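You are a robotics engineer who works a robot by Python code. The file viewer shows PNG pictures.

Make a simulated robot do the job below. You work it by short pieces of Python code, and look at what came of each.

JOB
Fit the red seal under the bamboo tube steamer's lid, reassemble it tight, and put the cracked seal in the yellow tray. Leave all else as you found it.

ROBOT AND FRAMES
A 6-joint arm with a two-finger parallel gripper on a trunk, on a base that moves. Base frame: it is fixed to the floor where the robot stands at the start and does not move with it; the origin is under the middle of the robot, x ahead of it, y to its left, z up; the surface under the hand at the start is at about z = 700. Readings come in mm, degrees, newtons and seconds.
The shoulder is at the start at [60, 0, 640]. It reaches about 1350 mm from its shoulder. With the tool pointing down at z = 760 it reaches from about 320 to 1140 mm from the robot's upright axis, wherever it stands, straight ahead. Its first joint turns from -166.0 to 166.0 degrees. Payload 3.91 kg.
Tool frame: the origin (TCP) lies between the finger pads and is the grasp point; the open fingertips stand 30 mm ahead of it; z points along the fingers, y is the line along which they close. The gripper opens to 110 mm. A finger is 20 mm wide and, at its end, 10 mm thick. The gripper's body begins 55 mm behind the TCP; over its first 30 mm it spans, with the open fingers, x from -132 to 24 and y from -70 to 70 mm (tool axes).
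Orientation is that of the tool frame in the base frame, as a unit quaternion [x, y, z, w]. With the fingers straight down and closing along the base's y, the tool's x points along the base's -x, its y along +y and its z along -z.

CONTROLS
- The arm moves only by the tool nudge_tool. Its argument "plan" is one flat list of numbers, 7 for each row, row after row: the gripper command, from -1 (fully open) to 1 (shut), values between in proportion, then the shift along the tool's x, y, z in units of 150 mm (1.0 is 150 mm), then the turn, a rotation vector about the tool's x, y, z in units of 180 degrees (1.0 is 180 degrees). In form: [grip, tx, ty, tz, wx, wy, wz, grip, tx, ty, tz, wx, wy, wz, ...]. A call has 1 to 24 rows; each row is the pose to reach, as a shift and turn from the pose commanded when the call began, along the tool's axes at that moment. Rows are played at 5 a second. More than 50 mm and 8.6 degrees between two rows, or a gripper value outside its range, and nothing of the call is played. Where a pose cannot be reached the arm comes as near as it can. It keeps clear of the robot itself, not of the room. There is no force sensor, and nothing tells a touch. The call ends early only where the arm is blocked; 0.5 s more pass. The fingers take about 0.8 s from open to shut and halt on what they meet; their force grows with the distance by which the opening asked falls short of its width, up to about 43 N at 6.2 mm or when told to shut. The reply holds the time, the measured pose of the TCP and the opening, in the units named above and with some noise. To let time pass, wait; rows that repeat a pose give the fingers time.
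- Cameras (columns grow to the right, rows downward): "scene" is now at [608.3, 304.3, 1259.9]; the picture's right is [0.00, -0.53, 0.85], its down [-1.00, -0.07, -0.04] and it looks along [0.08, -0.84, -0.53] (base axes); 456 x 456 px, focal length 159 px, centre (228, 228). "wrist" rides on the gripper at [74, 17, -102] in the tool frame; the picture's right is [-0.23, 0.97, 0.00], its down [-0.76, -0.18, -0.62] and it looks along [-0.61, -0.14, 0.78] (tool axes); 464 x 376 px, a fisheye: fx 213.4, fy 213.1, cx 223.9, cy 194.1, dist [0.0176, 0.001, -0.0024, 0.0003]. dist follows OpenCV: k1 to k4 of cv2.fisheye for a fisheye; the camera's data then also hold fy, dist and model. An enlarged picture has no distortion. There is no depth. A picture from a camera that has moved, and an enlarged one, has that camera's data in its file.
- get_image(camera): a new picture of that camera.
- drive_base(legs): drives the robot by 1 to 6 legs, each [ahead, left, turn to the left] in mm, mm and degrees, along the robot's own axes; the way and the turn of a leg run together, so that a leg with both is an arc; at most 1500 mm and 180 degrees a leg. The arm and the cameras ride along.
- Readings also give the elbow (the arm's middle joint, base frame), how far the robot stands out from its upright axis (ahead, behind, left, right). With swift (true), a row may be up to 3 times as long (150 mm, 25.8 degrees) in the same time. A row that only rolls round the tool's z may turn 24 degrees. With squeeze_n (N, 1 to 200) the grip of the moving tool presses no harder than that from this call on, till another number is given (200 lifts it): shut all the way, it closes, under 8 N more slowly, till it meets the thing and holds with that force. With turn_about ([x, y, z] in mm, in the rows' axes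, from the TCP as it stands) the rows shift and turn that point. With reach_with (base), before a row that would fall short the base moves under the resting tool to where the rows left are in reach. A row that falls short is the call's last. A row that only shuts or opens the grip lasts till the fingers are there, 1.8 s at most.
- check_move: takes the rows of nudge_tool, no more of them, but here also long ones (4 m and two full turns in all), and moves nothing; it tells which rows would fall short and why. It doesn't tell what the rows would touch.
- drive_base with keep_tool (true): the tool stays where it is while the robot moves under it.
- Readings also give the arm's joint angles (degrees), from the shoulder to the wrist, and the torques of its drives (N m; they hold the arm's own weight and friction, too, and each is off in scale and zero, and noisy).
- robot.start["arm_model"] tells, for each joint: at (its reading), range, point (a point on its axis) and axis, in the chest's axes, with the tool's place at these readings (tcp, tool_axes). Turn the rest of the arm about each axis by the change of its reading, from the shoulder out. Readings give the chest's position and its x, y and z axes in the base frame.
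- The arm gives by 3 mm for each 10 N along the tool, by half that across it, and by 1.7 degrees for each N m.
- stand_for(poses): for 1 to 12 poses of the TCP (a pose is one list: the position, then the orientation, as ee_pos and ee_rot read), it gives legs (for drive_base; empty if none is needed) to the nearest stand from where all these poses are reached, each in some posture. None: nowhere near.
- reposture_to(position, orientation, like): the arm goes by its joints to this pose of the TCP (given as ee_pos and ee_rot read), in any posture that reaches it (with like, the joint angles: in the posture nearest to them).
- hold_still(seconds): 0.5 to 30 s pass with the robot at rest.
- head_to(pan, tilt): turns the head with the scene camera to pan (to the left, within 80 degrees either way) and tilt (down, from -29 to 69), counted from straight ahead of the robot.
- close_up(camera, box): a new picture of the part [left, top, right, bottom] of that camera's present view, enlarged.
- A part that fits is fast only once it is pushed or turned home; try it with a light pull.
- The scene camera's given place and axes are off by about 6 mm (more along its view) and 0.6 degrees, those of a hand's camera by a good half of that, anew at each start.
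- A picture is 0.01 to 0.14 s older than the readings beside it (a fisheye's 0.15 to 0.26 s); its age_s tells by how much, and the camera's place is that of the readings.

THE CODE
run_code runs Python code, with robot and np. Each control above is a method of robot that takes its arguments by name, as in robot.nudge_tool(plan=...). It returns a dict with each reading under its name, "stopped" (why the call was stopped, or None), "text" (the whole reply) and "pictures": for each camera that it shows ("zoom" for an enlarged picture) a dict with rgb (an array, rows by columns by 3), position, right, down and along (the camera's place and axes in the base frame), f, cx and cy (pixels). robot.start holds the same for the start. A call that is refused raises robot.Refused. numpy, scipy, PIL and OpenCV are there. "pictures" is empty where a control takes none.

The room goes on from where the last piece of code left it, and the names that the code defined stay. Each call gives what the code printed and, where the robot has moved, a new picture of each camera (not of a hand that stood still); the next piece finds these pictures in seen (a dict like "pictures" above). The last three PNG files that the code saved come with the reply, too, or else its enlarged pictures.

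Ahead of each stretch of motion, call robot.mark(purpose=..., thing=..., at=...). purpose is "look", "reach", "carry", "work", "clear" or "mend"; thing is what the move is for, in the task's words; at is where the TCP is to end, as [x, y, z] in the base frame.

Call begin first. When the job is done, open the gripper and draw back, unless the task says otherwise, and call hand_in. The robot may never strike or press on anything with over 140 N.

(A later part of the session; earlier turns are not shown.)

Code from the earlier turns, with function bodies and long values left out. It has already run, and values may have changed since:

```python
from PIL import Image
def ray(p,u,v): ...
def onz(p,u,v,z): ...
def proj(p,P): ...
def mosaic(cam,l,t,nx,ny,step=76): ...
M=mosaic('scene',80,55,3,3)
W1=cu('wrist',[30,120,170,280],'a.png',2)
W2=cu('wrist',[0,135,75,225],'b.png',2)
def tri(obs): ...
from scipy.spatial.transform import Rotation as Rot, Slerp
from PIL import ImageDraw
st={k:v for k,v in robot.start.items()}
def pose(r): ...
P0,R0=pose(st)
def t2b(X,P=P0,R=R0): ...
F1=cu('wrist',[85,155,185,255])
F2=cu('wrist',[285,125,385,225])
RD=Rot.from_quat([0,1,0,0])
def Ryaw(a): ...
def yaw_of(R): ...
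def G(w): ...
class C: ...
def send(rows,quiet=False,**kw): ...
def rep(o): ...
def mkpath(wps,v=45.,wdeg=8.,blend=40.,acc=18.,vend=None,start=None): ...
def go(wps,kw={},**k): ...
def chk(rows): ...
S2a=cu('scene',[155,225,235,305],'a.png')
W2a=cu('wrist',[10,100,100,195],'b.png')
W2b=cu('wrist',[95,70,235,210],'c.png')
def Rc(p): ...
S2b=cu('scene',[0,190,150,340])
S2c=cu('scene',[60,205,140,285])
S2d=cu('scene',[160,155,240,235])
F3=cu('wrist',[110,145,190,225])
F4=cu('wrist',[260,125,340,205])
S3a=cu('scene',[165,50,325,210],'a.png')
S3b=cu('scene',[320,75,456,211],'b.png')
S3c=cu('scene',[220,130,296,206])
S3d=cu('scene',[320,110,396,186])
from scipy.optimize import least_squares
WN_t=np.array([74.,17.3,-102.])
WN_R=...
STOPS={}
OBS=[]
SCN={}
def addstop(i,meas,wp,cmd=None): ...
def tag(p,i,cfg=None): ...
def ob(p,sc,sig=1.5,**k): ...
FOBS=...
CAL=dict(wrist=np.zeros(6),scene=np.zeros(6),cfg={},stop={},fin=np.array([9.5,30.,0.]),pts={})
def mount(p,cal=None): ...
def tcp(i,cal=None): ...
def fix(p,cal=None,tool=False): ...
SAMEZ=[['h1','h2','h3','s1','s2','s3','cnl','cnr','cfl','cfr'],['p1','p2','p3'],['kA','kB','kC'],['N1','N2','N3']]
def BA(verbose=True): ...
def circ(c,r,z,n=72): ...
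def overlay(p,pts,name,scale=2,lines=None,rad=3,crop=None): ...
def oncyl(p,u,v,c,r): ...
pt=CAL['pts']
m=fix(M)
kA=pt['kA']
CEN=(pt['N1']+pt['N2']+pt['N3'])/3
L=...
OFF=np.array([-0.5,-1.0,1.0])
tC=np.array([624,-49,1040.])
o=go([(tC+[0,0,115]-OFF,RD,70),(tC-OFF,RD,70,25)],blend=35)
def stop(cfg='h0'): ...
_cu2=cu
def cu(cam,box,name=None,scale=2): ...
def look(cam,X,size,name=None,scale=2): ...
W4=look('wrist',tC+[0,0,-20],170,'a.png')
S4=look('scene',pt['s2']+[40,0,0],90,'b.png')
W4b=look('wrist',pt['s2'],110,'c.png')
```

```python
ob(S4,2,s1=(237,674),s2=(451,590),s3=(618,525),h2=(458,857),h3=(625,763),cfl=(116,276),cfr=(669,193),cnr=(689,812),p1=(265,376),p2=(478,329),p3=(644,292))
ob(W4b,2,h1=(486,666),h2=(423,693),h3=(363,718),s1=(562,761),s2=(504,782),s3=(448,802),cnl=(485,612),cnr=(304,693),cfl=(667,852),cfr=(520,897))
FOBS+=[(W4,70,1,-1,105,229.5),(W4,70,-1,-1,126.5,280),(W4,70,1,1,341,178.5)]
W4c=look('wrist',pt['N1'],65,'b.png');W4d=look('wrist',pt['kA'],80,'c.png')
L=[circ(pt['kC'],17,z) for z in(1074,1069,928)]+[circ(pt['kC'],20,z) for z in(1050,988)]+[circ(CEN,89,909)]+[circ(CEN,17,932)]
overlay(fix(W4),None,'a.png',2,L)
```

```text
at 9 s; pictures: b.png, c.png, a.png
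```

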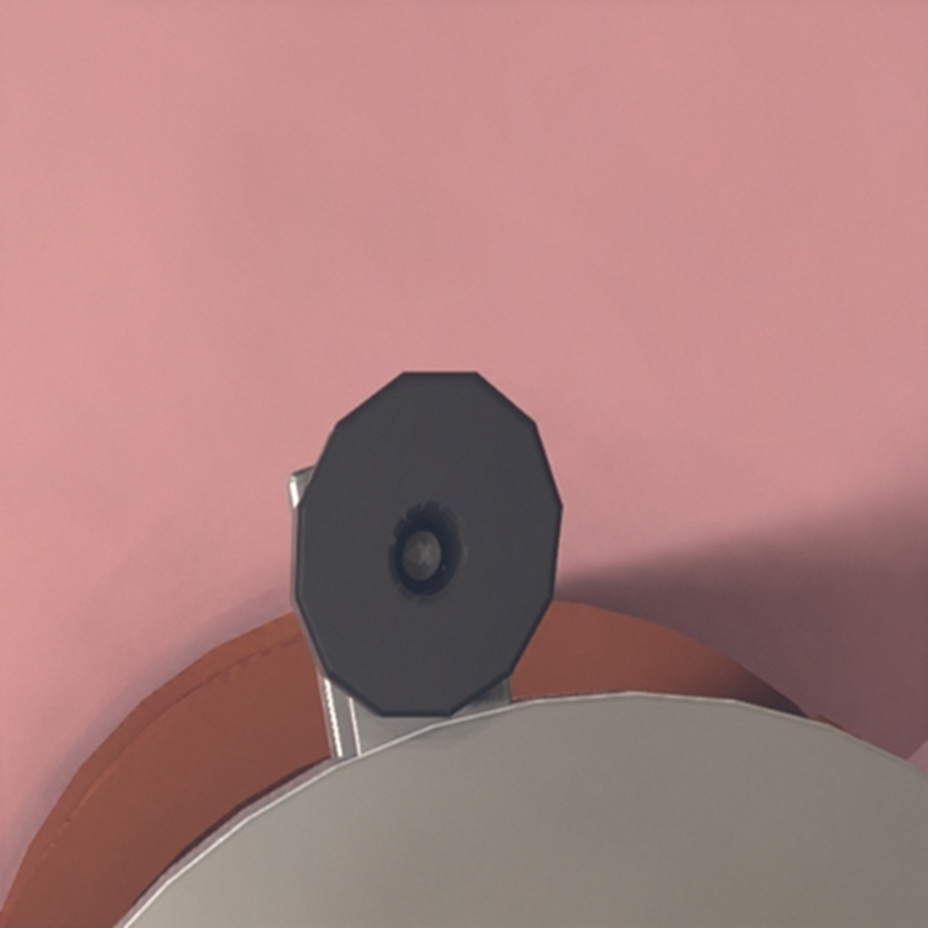

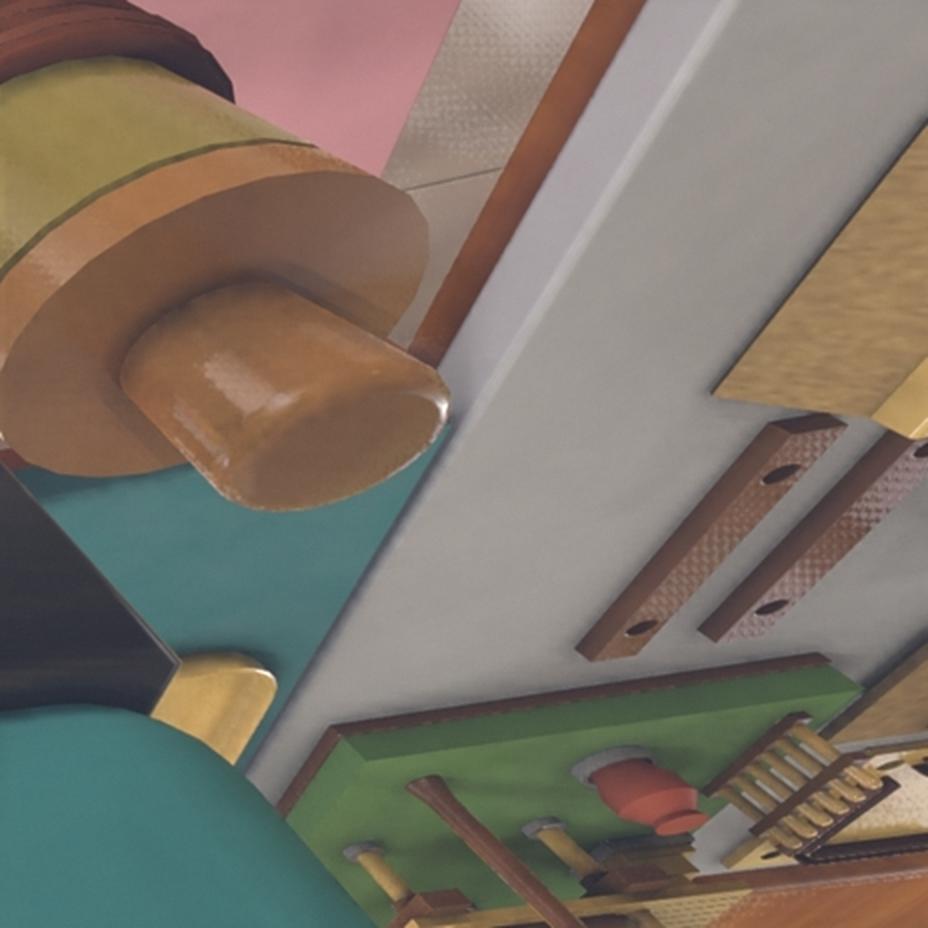

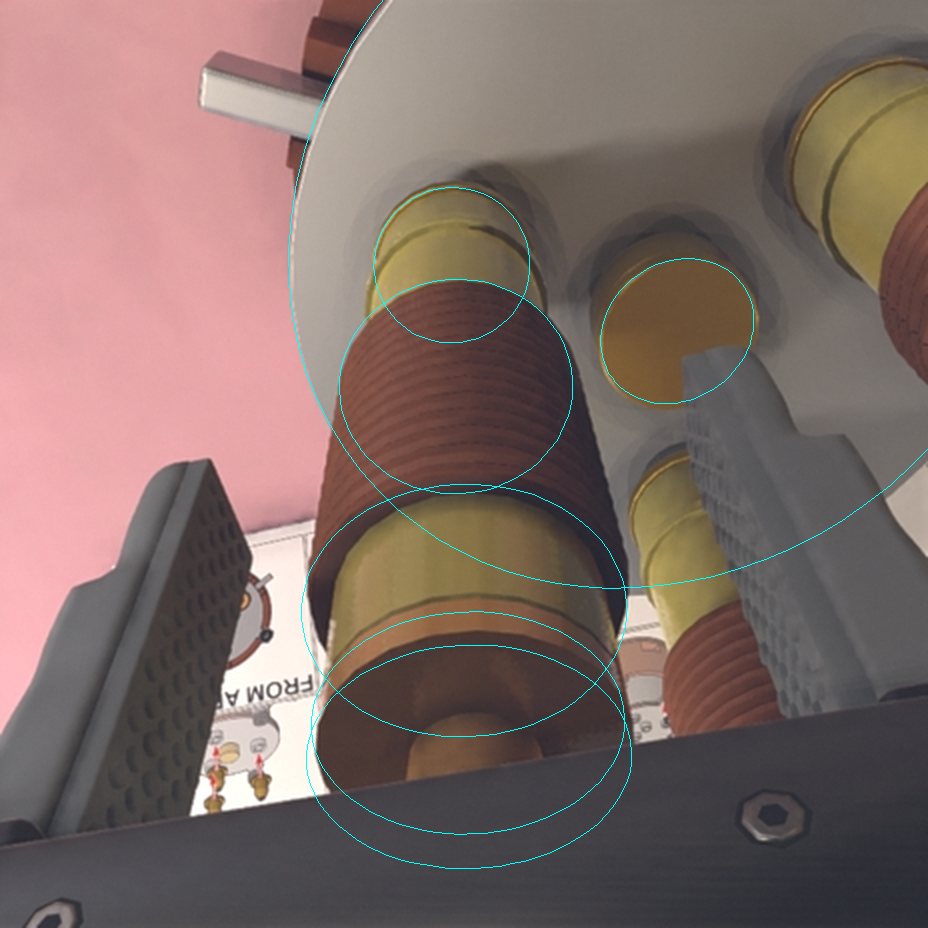

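```python
ob(W4c,2,2.5,N1=(428,549));ob(W4d,2,5,kA=(348,438))
BA();pt=CAL['pts'];print(tcp(C.stop)[0])
```

```text
cost 47.73714666362896 n 290 wrist [-2.26 -0.19 -4.94 -0.12  0.56  0.03] sd [0.37 0.55 1.43 0.14 0.11 0.11] 
scene [ 2.85 -0.48  8.04 -0.26  0.3   0.06] fin [ 9.85 29.68  0.67]
N1 [544.4  -6.5 925.3] [1.  0.6 1.5]
N2 [696.4  89.9 925.4] [1.1 0.7 1.6]
N3 [704.1 -91.1 925.4] [1.1 0.9 1.6]
cfl [ 702.4 -368.7  714.6] [1.5 1.7 2.1]
cfr [ 715.4 -569.2  714.7] [1.7 2.5 2.2]
cnl [ 483.5 -382.2  714.6] [1.5 1.8 2.1]
cnr [ 495.8 -583.2  714.6] [1.7 2.4 2.2]
h1 [ 514.3 -410.9  714.6] [1.5 1.9 2.1]
h2 [ 518.8 -481.3  714.6] [1.6 2.  2.1]
h3 [ 523.3 -551.6  714.6] [1.6 2.3 2.1]
kA [ 620.3   42.6 1086.1] [0.9 0.6 1.4]
kB [7.0000e+02 1.0000e-01 1.0859e+03] [1.1 0.8 1.4]
kC [ 624.1  -48.7 1086. ] [1.  0.8 1.4]
p1 [ 674.6 -400.4  730.7] [1.5 1.9 2.3]
p2 [ 679.1 -470.5  730.7] [1.5 2.2 2.3]
p3 [ 683.6 -540.3  730.7] [1.6 2.5 2.3]
s1 [ 594.3 -405.8  714.7] [1.5 1.8 2.1]
s2 [ 598.9 -476.4  714.7] [1.5 2.  2.1]
s3 [ 603.4 -546.6  714.7] [1.6 2.3 2.2]
stop 0 [-0.03  0.09 -0.13  0.03  0.05 -0.04] true-cmd [0.2 0.  0.2] [-0.    0.02 -0.05]
stop 1 [ 0.1   0.    0.12 -0.03 -0.08  0.04] true-cmd [-0.7 -1.3  1.6] [ 0.12 -0.17 -0.06]
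stop 2 [-0.07 -0.09  0.    0.01  0.03 -0.  ] true-cmd [-0.3 -2.3  1.7] [ 0.12  0.04 -0.01]
finger res [-0.  -0.3  0.2 -0.7 -0.2  0.1 -0.4 -0.2 -0.1 -0.6 -0.   1.6 -0.3  0.6
  0.4 -1.1  0.2 -0.3  0.4 -0.2 -0.5  0.4]
[ 624.2188589   -50.30160513 1040.7316667 ]
at 9 s; pictures: none, as the robot has not moved
```

```python
robot.mark(purpose='work',thing='bamboo tube',at=[624,-49,1060])
g=C.P+[0,1.3,0]
o=send([(g,RD,46),(g,RD,0)])
GRIP={'C':(C.P.copy(),pose(o))}
o=go([(g+[0,0,20],RD,0,8)])
stop();W5=look('wrist',tC+[0,0,-40],170,'a.png')
```

```text
t 9.8 pos [ 624.2  -48.6 1041. ] err [-0.3 -1.9  2. ] rot err [0.11 0.23 0.  ] yaw 0.0 w 39.1 q [5.0, -3.1, 0.0, 96.5, 0.1, 86.6, -5.0] tq [0.88, -20.03, -2.63, -21.17, -0.44, -0.26, 0.4]
3 rows
t 10.9 pos [ 624.9  -49.  1060.2] err [ 0.4 -2.3  1.2] rot err [0.11 0.34 0.  ] yaw 0.0 w 39.1 q [5.0, -3.0, 0.0, 94.3, 0.1, 88.7, -5.0] tq [-0.04, -20.94, -2.72, -22.63, -0.35, -0.28, 0.38]
at 11 s; pictures: scene, wrist, a.png
```

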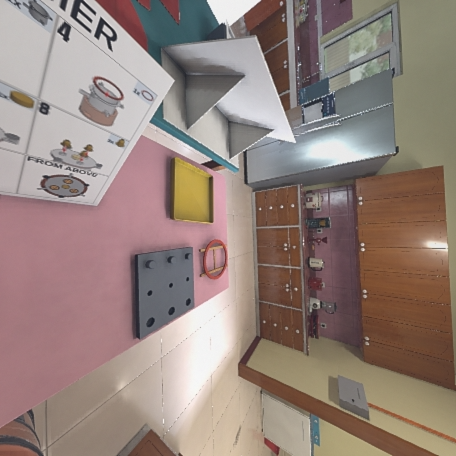

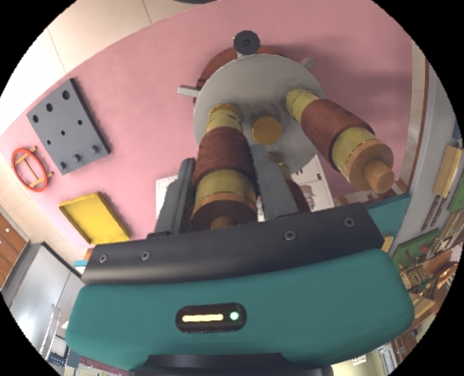

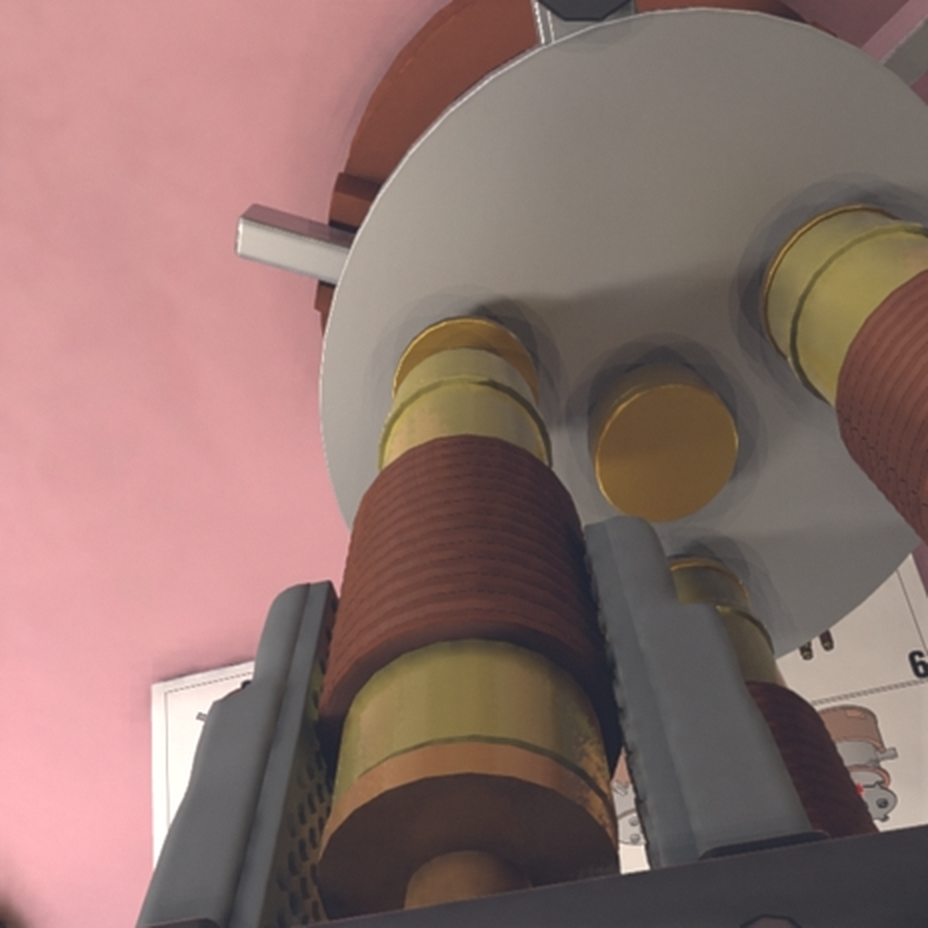

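```python
OFF=np.array([-0.2,-2.0,1.6])
R45=Ryaw(-45);p3=pt['p3']
robot.mark(purpose='carry',thing='bamboo tube',at=[684,-540,828])
o=go([([624.5,-47,1135],RD),([675,-490,960],R45),(np.array([p3[0],p3[1],900])-OFF,R45),(np.array([p3[0],p3[1],862])-OFF,R45,None,20)],blend=45)
stop()
W6=look('wrist',p3,100,'a.png');W6b=look('wrist',pt['s2'],200,'b.png')
S6=look('scene',[640,-700,710],300,'c.png')
```

```text
17 rows
t 15.6 pos [ 685.4 -541.8  861.3] err [ 1.6 -3.5  0.9] rot err [ 0.21 -0.09  0.18] yaw -44.8 w 39.1 q [41.0, 23.6, 0.0, 80.9, 0.3, 75.3, 3.8] tq [0.42, -46.78, -2.23, -21.42, -0.24, -0.42, 0.43]
at 16 s; pictures: scene, wrist, a.png, b.png, c.png
```

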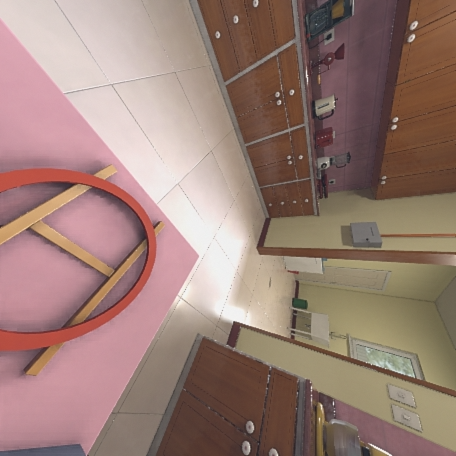

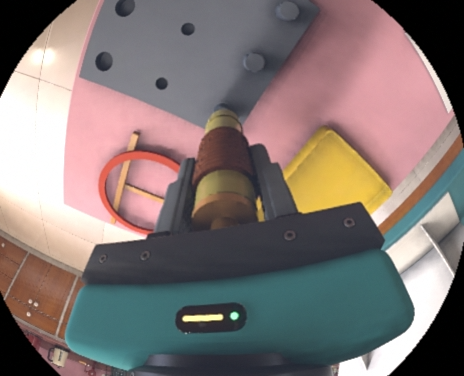

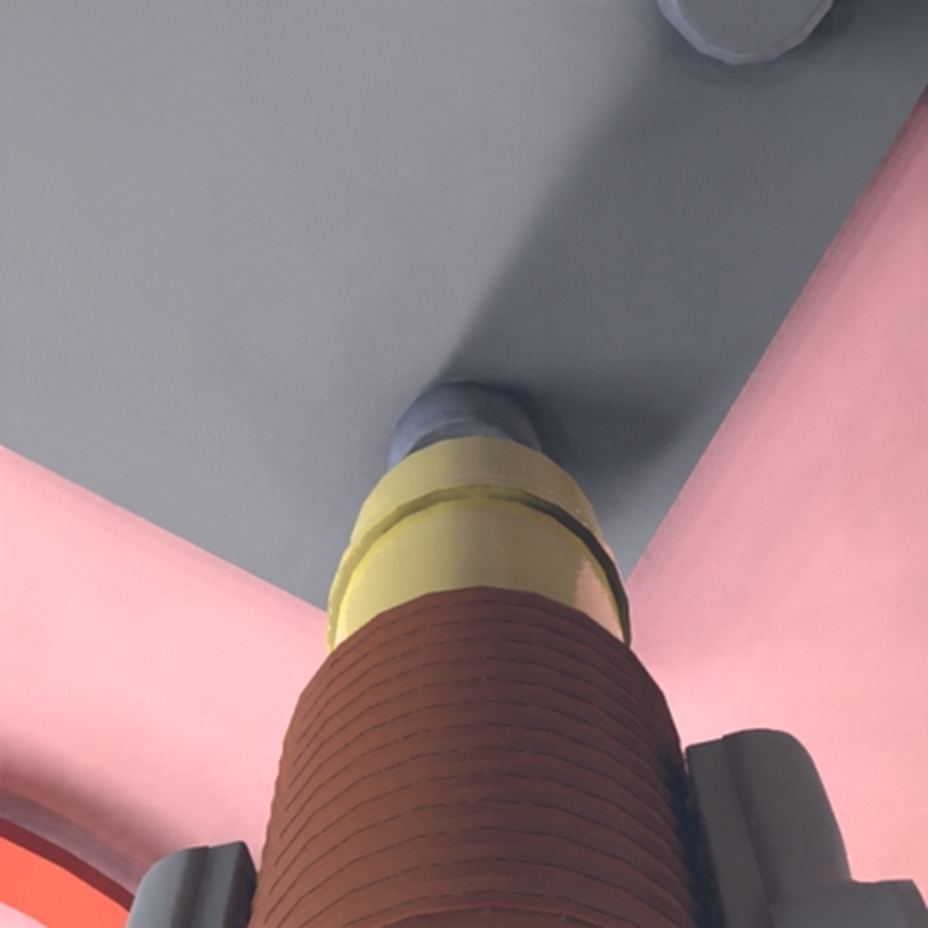

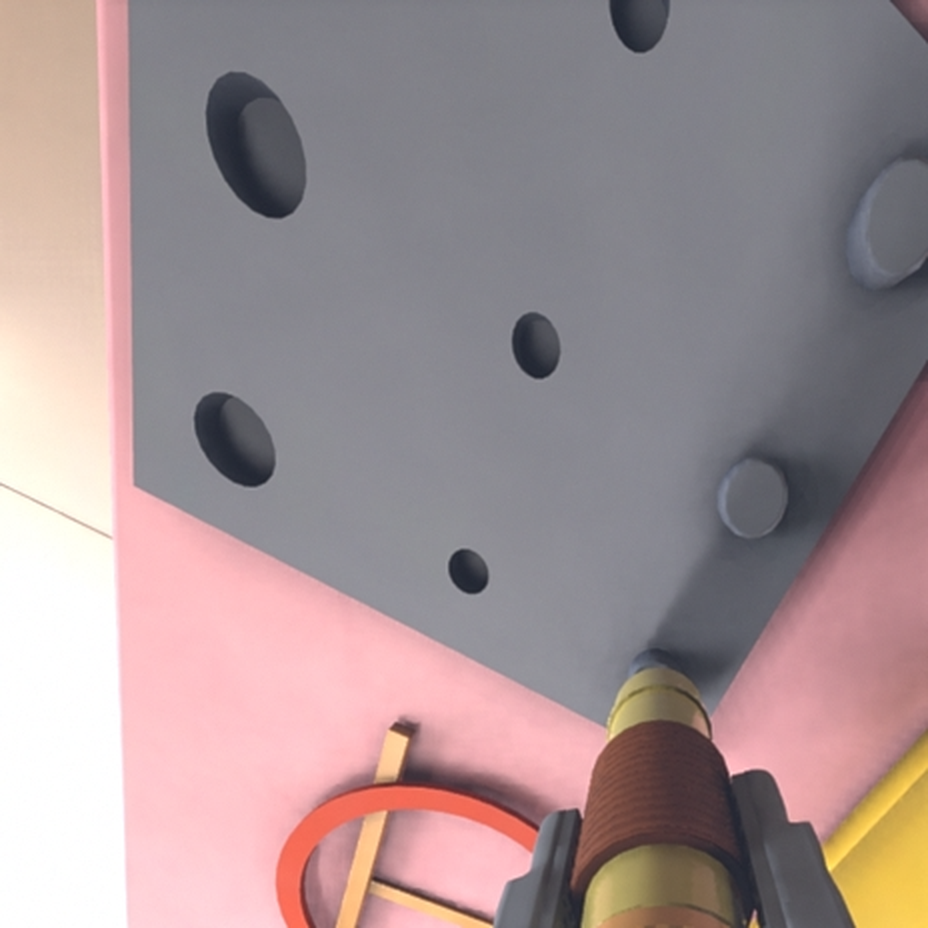

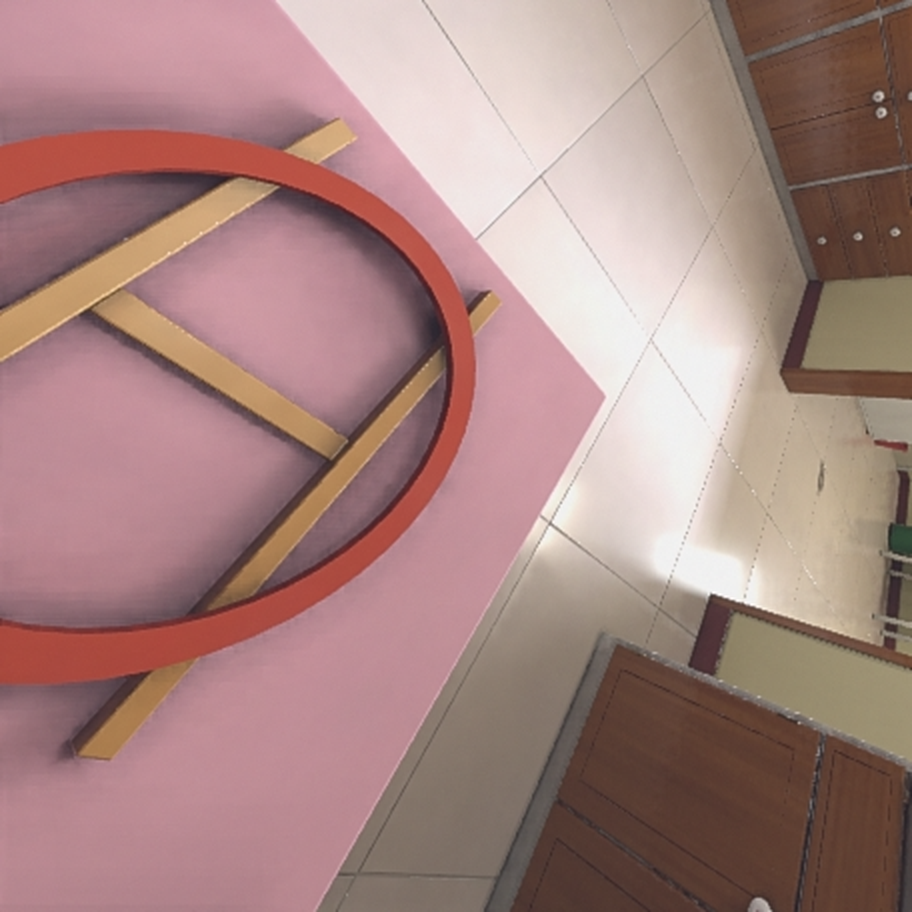

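```python
ob(W6b,2,h2=(256,146),h3=(235,440),s2=(536,346),s3=(468,571),cnr=(133,485),p2=(756,498))
BA();pt=CAL['pts']
Pt,Rt=tcp(C.stop);print(Pt)
def fitc(p,uv,z,r=None,sc=2):
    Q=np.array([onz(p,u/sc,v/sc,z)[:2] for u,v in uv])
    f=lambda x:np.linalg.norm(Q-x[:2],axis=1)-(r or x[2])
    c0=Q.mean(0)+(Q.mean(0)-p['position'][:2])/np.linalg.norm(Q.mean(0)-p['position'][:2])*3
    s=least_squares(f,[*c0,r or 15][:2 if r else 3]);return s.x.round(2),np.abs(s.fun).max().round(2)
w=fix(W6)
print('foot',fitc(w,[(372,495),(395,466),(430,445),(475,435),(520,443),(557,465),(583,492)],Pt[2]-113,16.5))
print('peg base',fitc(w,[(390,450),(398,420),(420,396),(465,380),(505,390),(530,412),(541,445)],pt['s3'][2]))
L=[circ(pt['p3'],12,pt['s3'][2]),circ(pt['p3'],10,pt['p3'][2]),circ(pt['p2'],10,pt['p3'][2]),circ(Pt,16.5,Pt[2]-113),circ(Pt,20,Pt[2]-53)]
overlay(w,None,'a.png',2,L)
```

```text
cost 50.375183538837526 n 308 wrist [-2.25 -0.21 -4.61 -0.11  0.56  0.07] sd [0.29 0.52 1.33 0.13 0.08 0.09] 
scene [ 2.76 -0.33  7.86 -0.31  0.25  0.07] fin [ 9.82 29.67  0.58]
N1 [544.2  -5.9 925.9] [0.8 0.5 1.4]
N2 [696.   90.2 926. ] [0.9 0.6 1.4]
N3 [703.4 -90.3 926. ] [0.9 0.7 1.4]
cfl [ 701.2 -366.1  716.6] [0.9 0.9 1.7]
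cfr [ 713.9 -565.4  716.8] [0.9 1.3 1.7]
cnl [ 483.2 -379.4  716.7] [0.9 0.9 1.7]
cnr [ 495.2 -579.4  716.7] [0.9 1.  1.7]
h1 [ 513.9 -407.9  716.7] [0.9 0.9 1.7]
h2 [ 518.3 -478.   716.7] [0.8 0.9 1.6]
h3 [ 522.7 -547.8  716.7] [0.8 1.  1.7]
kA [ 620.    42.9 1086.3] [0.8 0.6 1.3]
kB [6.9950e+02 5.0000e-01 1.0861e+03] [0.9 0.7 1.3]
kC [ 623.7  -48.1 1086.3] [0.8 0.7 1.3]
p1 [ 673.5 -397.8  732.5] [0.9 0.9 1.7]
p2 [ 677.9 -467.5  732.5] [0.8 0.9 1.7]
p3 [ 682.3 -536.9  732.5] [0.9 1.3 1.7]
s1 [ 593.6 -403.   716.8] [0.8 0.8 1.7]
s2 [ 598.1 -473.2  716.8] [0.8 0.9 1.6]
s3 [ 602.5 -542.9  716.8] [0.8 1.  1.7]
stop 0 [ 0.19 -0.22 -0.12 -0.    0.04 -0.03] true-cmd [ 0.5 -0.3  0.2] [-0.03  0.01 -0.04]
stop 1 [ 0.02  0.04  0.11 -0.02 -0.08  0.03] true-cmd [-0.8 -1.3  1.5] [ 0.12 -0.16 -0.07]
stop 2 [-0.44  0.45  0.2   0.03  0.06 -0.03] true-cmd [-0.6 -1.8  1.9] [ 0.14  0.07 -0.04]
stop 4 [ 0.2  -0.24 -0.2  -0.01 -0.02  0.02] true-cmd [ 1.4 -2.9  1.3] [ 0.23 -0.14  0.15]
finger res [-0.1 -0.2  0.1 -0.6 -0.2  0.  -0.4 -0.3 -0.1 -0.5 -0.   1.7 -0.3  0.5
  0.4 -1.2  0.3 -0.3  0.4 -0.1 -0.6  0.3]
[ 685.22473932 -541.11779441  861.66254143]
foot (array([ 685.57, -540.42]), np.float64(0.12))
peg base (array([ 682.45, -537.76,   11.2 ]), np.float64(0.19))
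at 16 s; pictures: a.png
```

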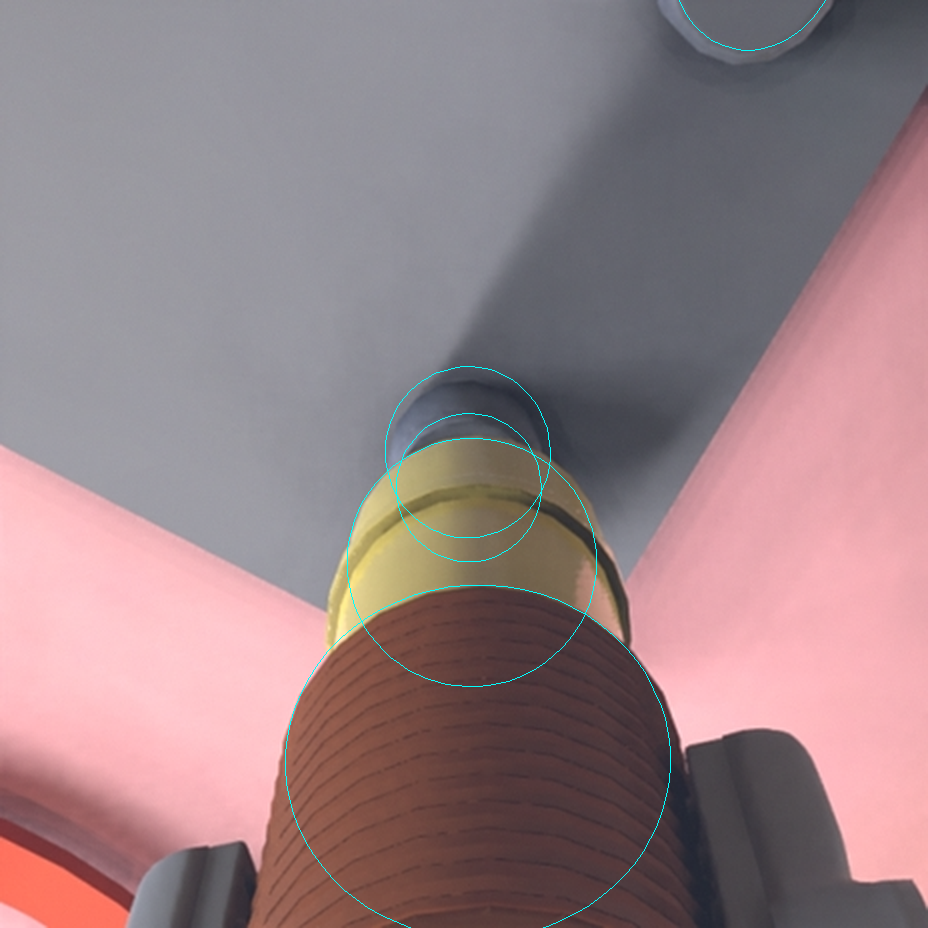

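```python
g=C.P+[-3.1,2.8,0]
o=go([(g+[0,0,-9],None,None,10),(g+[0,0,-32],None,None,7)],blend=4)
stop();W7=look('wrist',p3,100,'a.png')
print(tcp(C.stop)[0])
```

```text
5 rows
t 17.1 pos [ 681.6 -537.1  831.3] err [ 0.9 -1.6  2.9] rot err [ 0.21 -0.09  0.18] yaw -44.8 w 39.1 q [41.0, 23.8, 0.0, 84.0, 0.3, 72.1, 3.8] tq [0.03, -45.92, -2.66, -21.45, -0.38, -0.45, 0.41]
[ 681.40845468 -537.29709732  831.65593697]
at 17 s; pictures: scene, wrist, a.png
```

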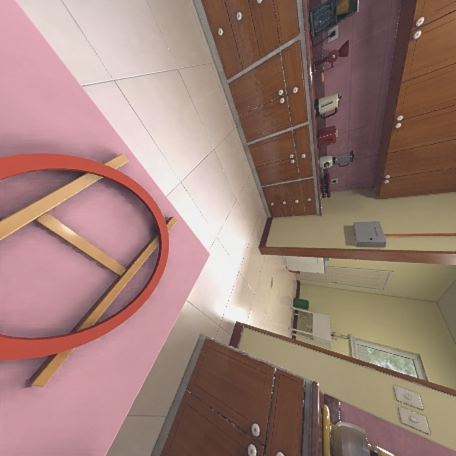

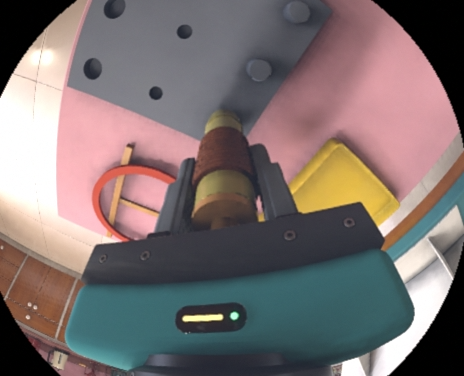

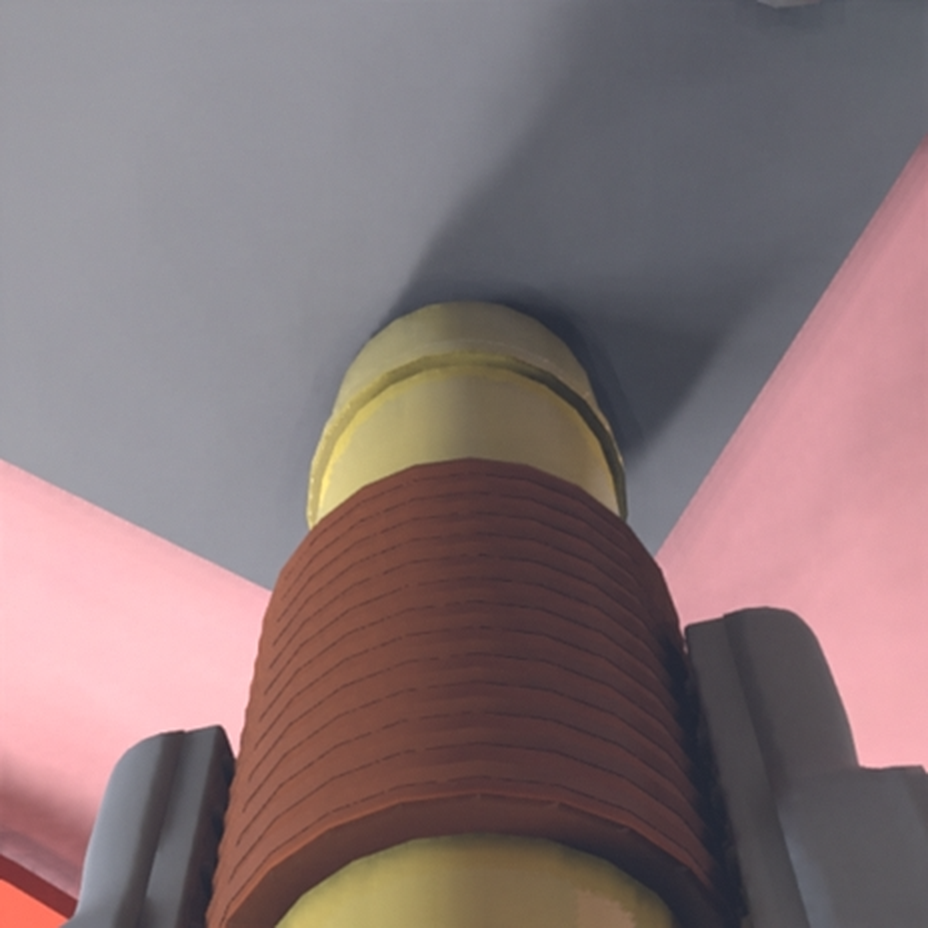

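```python
PUT={'C':(C.P.copy(),C.R)}
robot.mark(purpose='clear',thing='bamboo tube',at=[681,-537,930])
g=C.P.copy()
send([(g,R45,64)],quiet=True)
tB=np.array([699.6,0.4,1040.6]);OFF=np.array([-0.4,-1.8,1.8])
robot.mark(purpose='reach',thing='bamboo tube',at=[700,0,1040])
o=go([(g+[0,0,125],R45,64),([696,-150,1155],RD,66),(tB+[0,0,110]-OFF,RD,66),(tB-OFF,RD,66,25)],blend=40)
stop();W8=look('wrist',tB+[0,0,-40],200)
pt=CAL['pts']
def tubeL(c,dz=0): return [circ(c,16.5,z+dz) for z in(1072,928)]+[circ(c,20,z+dz) for z in(1049,988)]
overlay(fix(W8),None,'a.png',2,tubeL(pt['kB']))
W8b=look('wrist',[624,-48,945],70,'b.png');S8=look('scene',pt['N3'],90,'c.png')
print(tcp(C.stop)[0])
```

```text
21 rows
t 23.1 pos [ 6.9850e+02 -1.0000e-01  1.0409e+03] err [-1.5 -2.3  2.1] rot err [ 0.11  0.   -0.11] yaw -0.1 w 64.8 q [0.0, 3.8, 0.0, 88.9, 0.1, 87.1, 0.2] tq [1.33, -28.3, -2.33, -21.57, -0.22, -0.45, 0.34]
[6.98762402e+02 1.28750191e-01 1.04031261e+03]
at 23 s; pictures: scene, wrist, a.png, b.png, c.png
```

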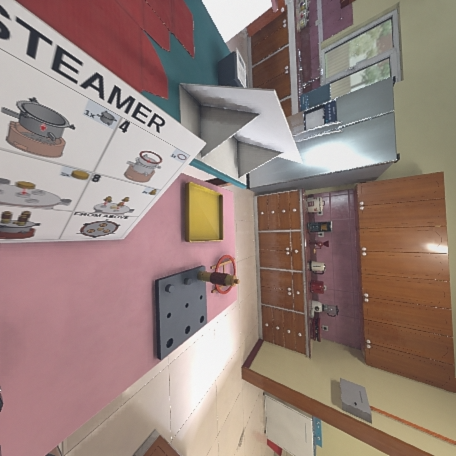

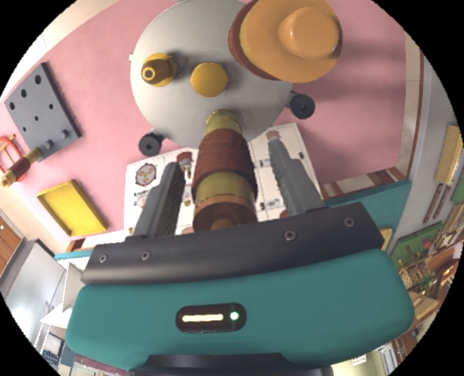

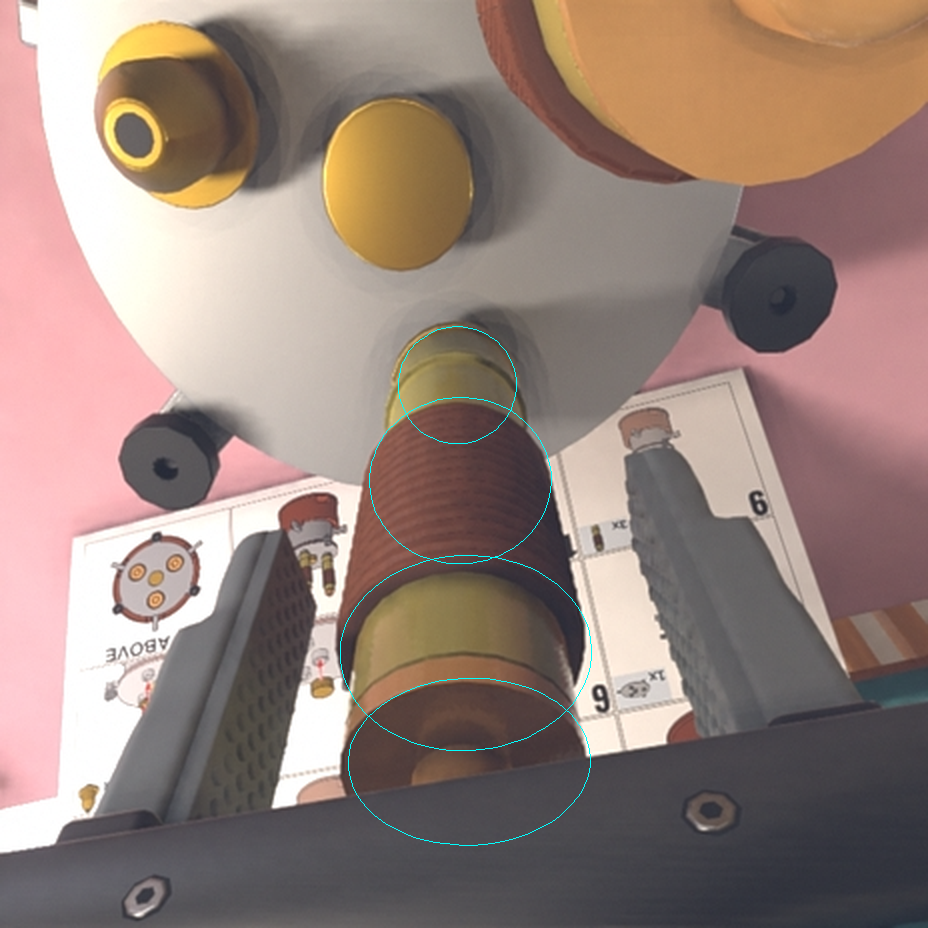

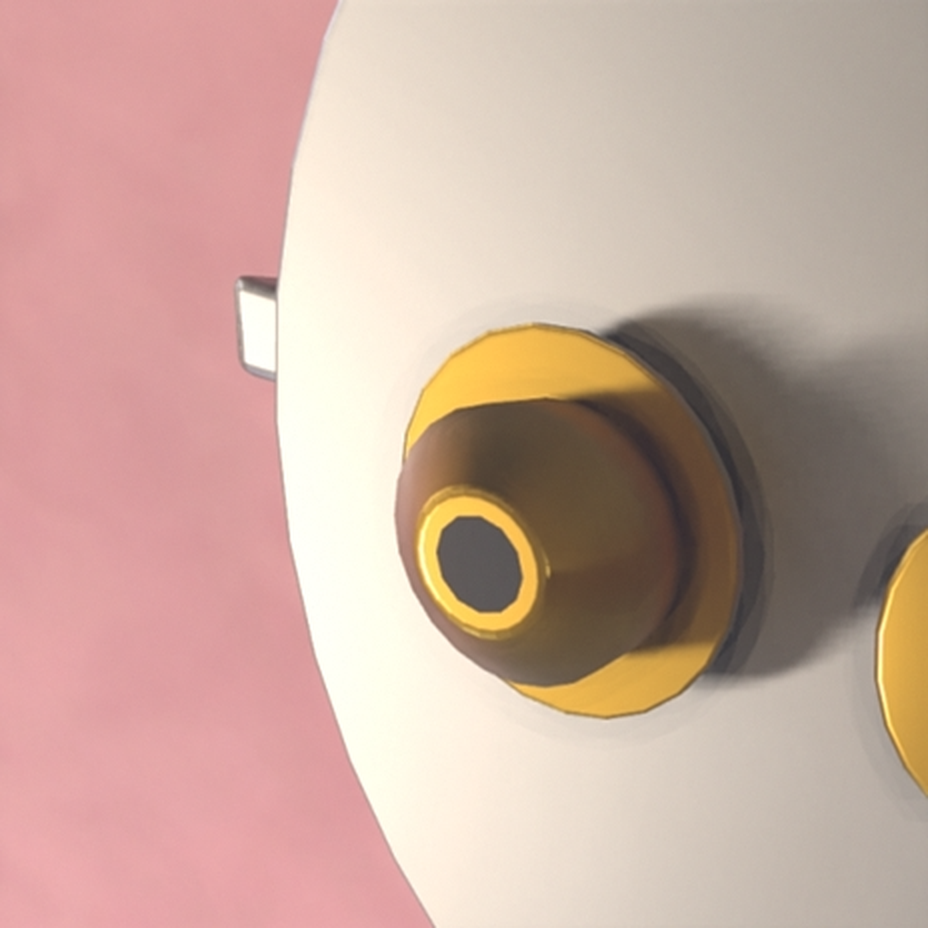

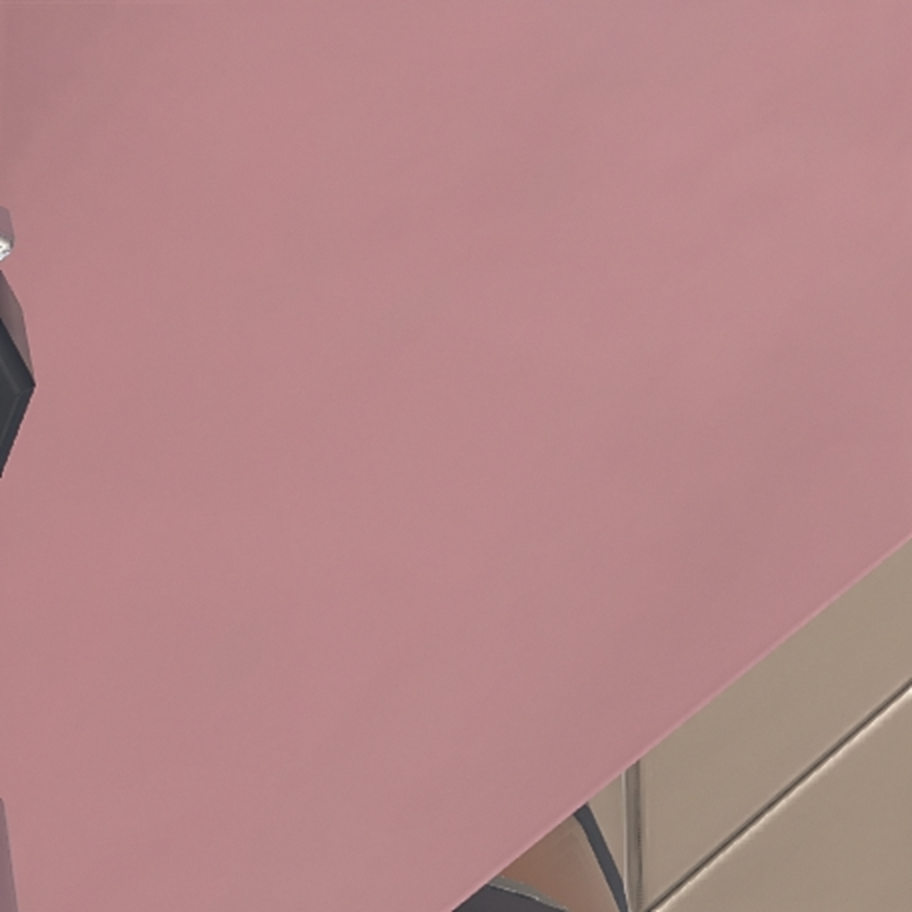

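```python
ob(W8,2,N2=(782,297),N3=(166,467),cap=(397,184));ob(W4,2,cap=(677,332));ob(W8b,2,zC=(480,564))
W8c=look('wrist',pt['kA'],110,'b.png')
w=fix(W8b)
for z in(955,960,965,970):print(z,onz(w,240,282,z).round(1))
print('flange',fitc(w,[(535,323),(450,356),(406,440),(610,718),(700,675),(740,560),(690,400),(610,340)],928))
robot.mark(purpose='work',thing='bamboo tube',at=[700,0,1110])
g=C.P+[0.6,-0.3,0]
o=send([(g,RD,46),(g,RD,0)])
GRIP['B']=(C.P.copy(),pose(o))
p2=pt['p2'];OFR=np.array([1.2,-2.0,1.8])
robot.mark(purpose='carry',thing='bamboo tube',at=[678,-468,830])
o=go([(g+[0,0,30],RD,0,14),(g+[0,0,95],RD),([680,-420,970],R45),(np.array([p2[0],p2[1],905])-OFR,R45),(np.array([p2[0],p2[1],860])-OFR,R45,None,20)],blend=45)
stop()
W9=look('wrist',p2,100,'a.png');W9b=look('wrist',pt['s2'],200,'c.png')
print(tcp(C.stop)[0])
```

```text
955 [624.2 -50.  955. ]
960 [624.1 -48.2 960. ]
965 [624.1 -46.5 965. ]
970 [624.  -44.8 970. ]
flange (array([624.18, -47.73,  17.9 ]), np.float64(0.52))
t 24.4 pos [ 6.9970e+02 -1.0000e-01  1.0416e+03] err [-0.9 -2.   2.8] rot err [ 0.    0.23 -0.23] yaw -0.2 w 38.9 q [0.0, 4.0, 0.0, 88.7, 0.1, 87.3, 0.2] tq [0.79, -27.91, -2.69, -22.14, -0.25, -0.3, 0.32]
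19 rows
t 28.8 pos [ 676.6 -468.4  860.2] err [-0.1 -2.9  2. ] rot err [-0.15 -0.06 -0.18] yaw -45.2 w 38.9 q [37.2, 18.6, 0.0, 88.6, -0.1, 72.4, 7.9] tq [0.16, -41.73, -1.95, -21.37, -0.33, -0.47, 0.41]
[ 676.91366441 -468.43538406  859.78613551]
at 29 s; pictures: scene, wrist, b.png, a.png, c.png
```

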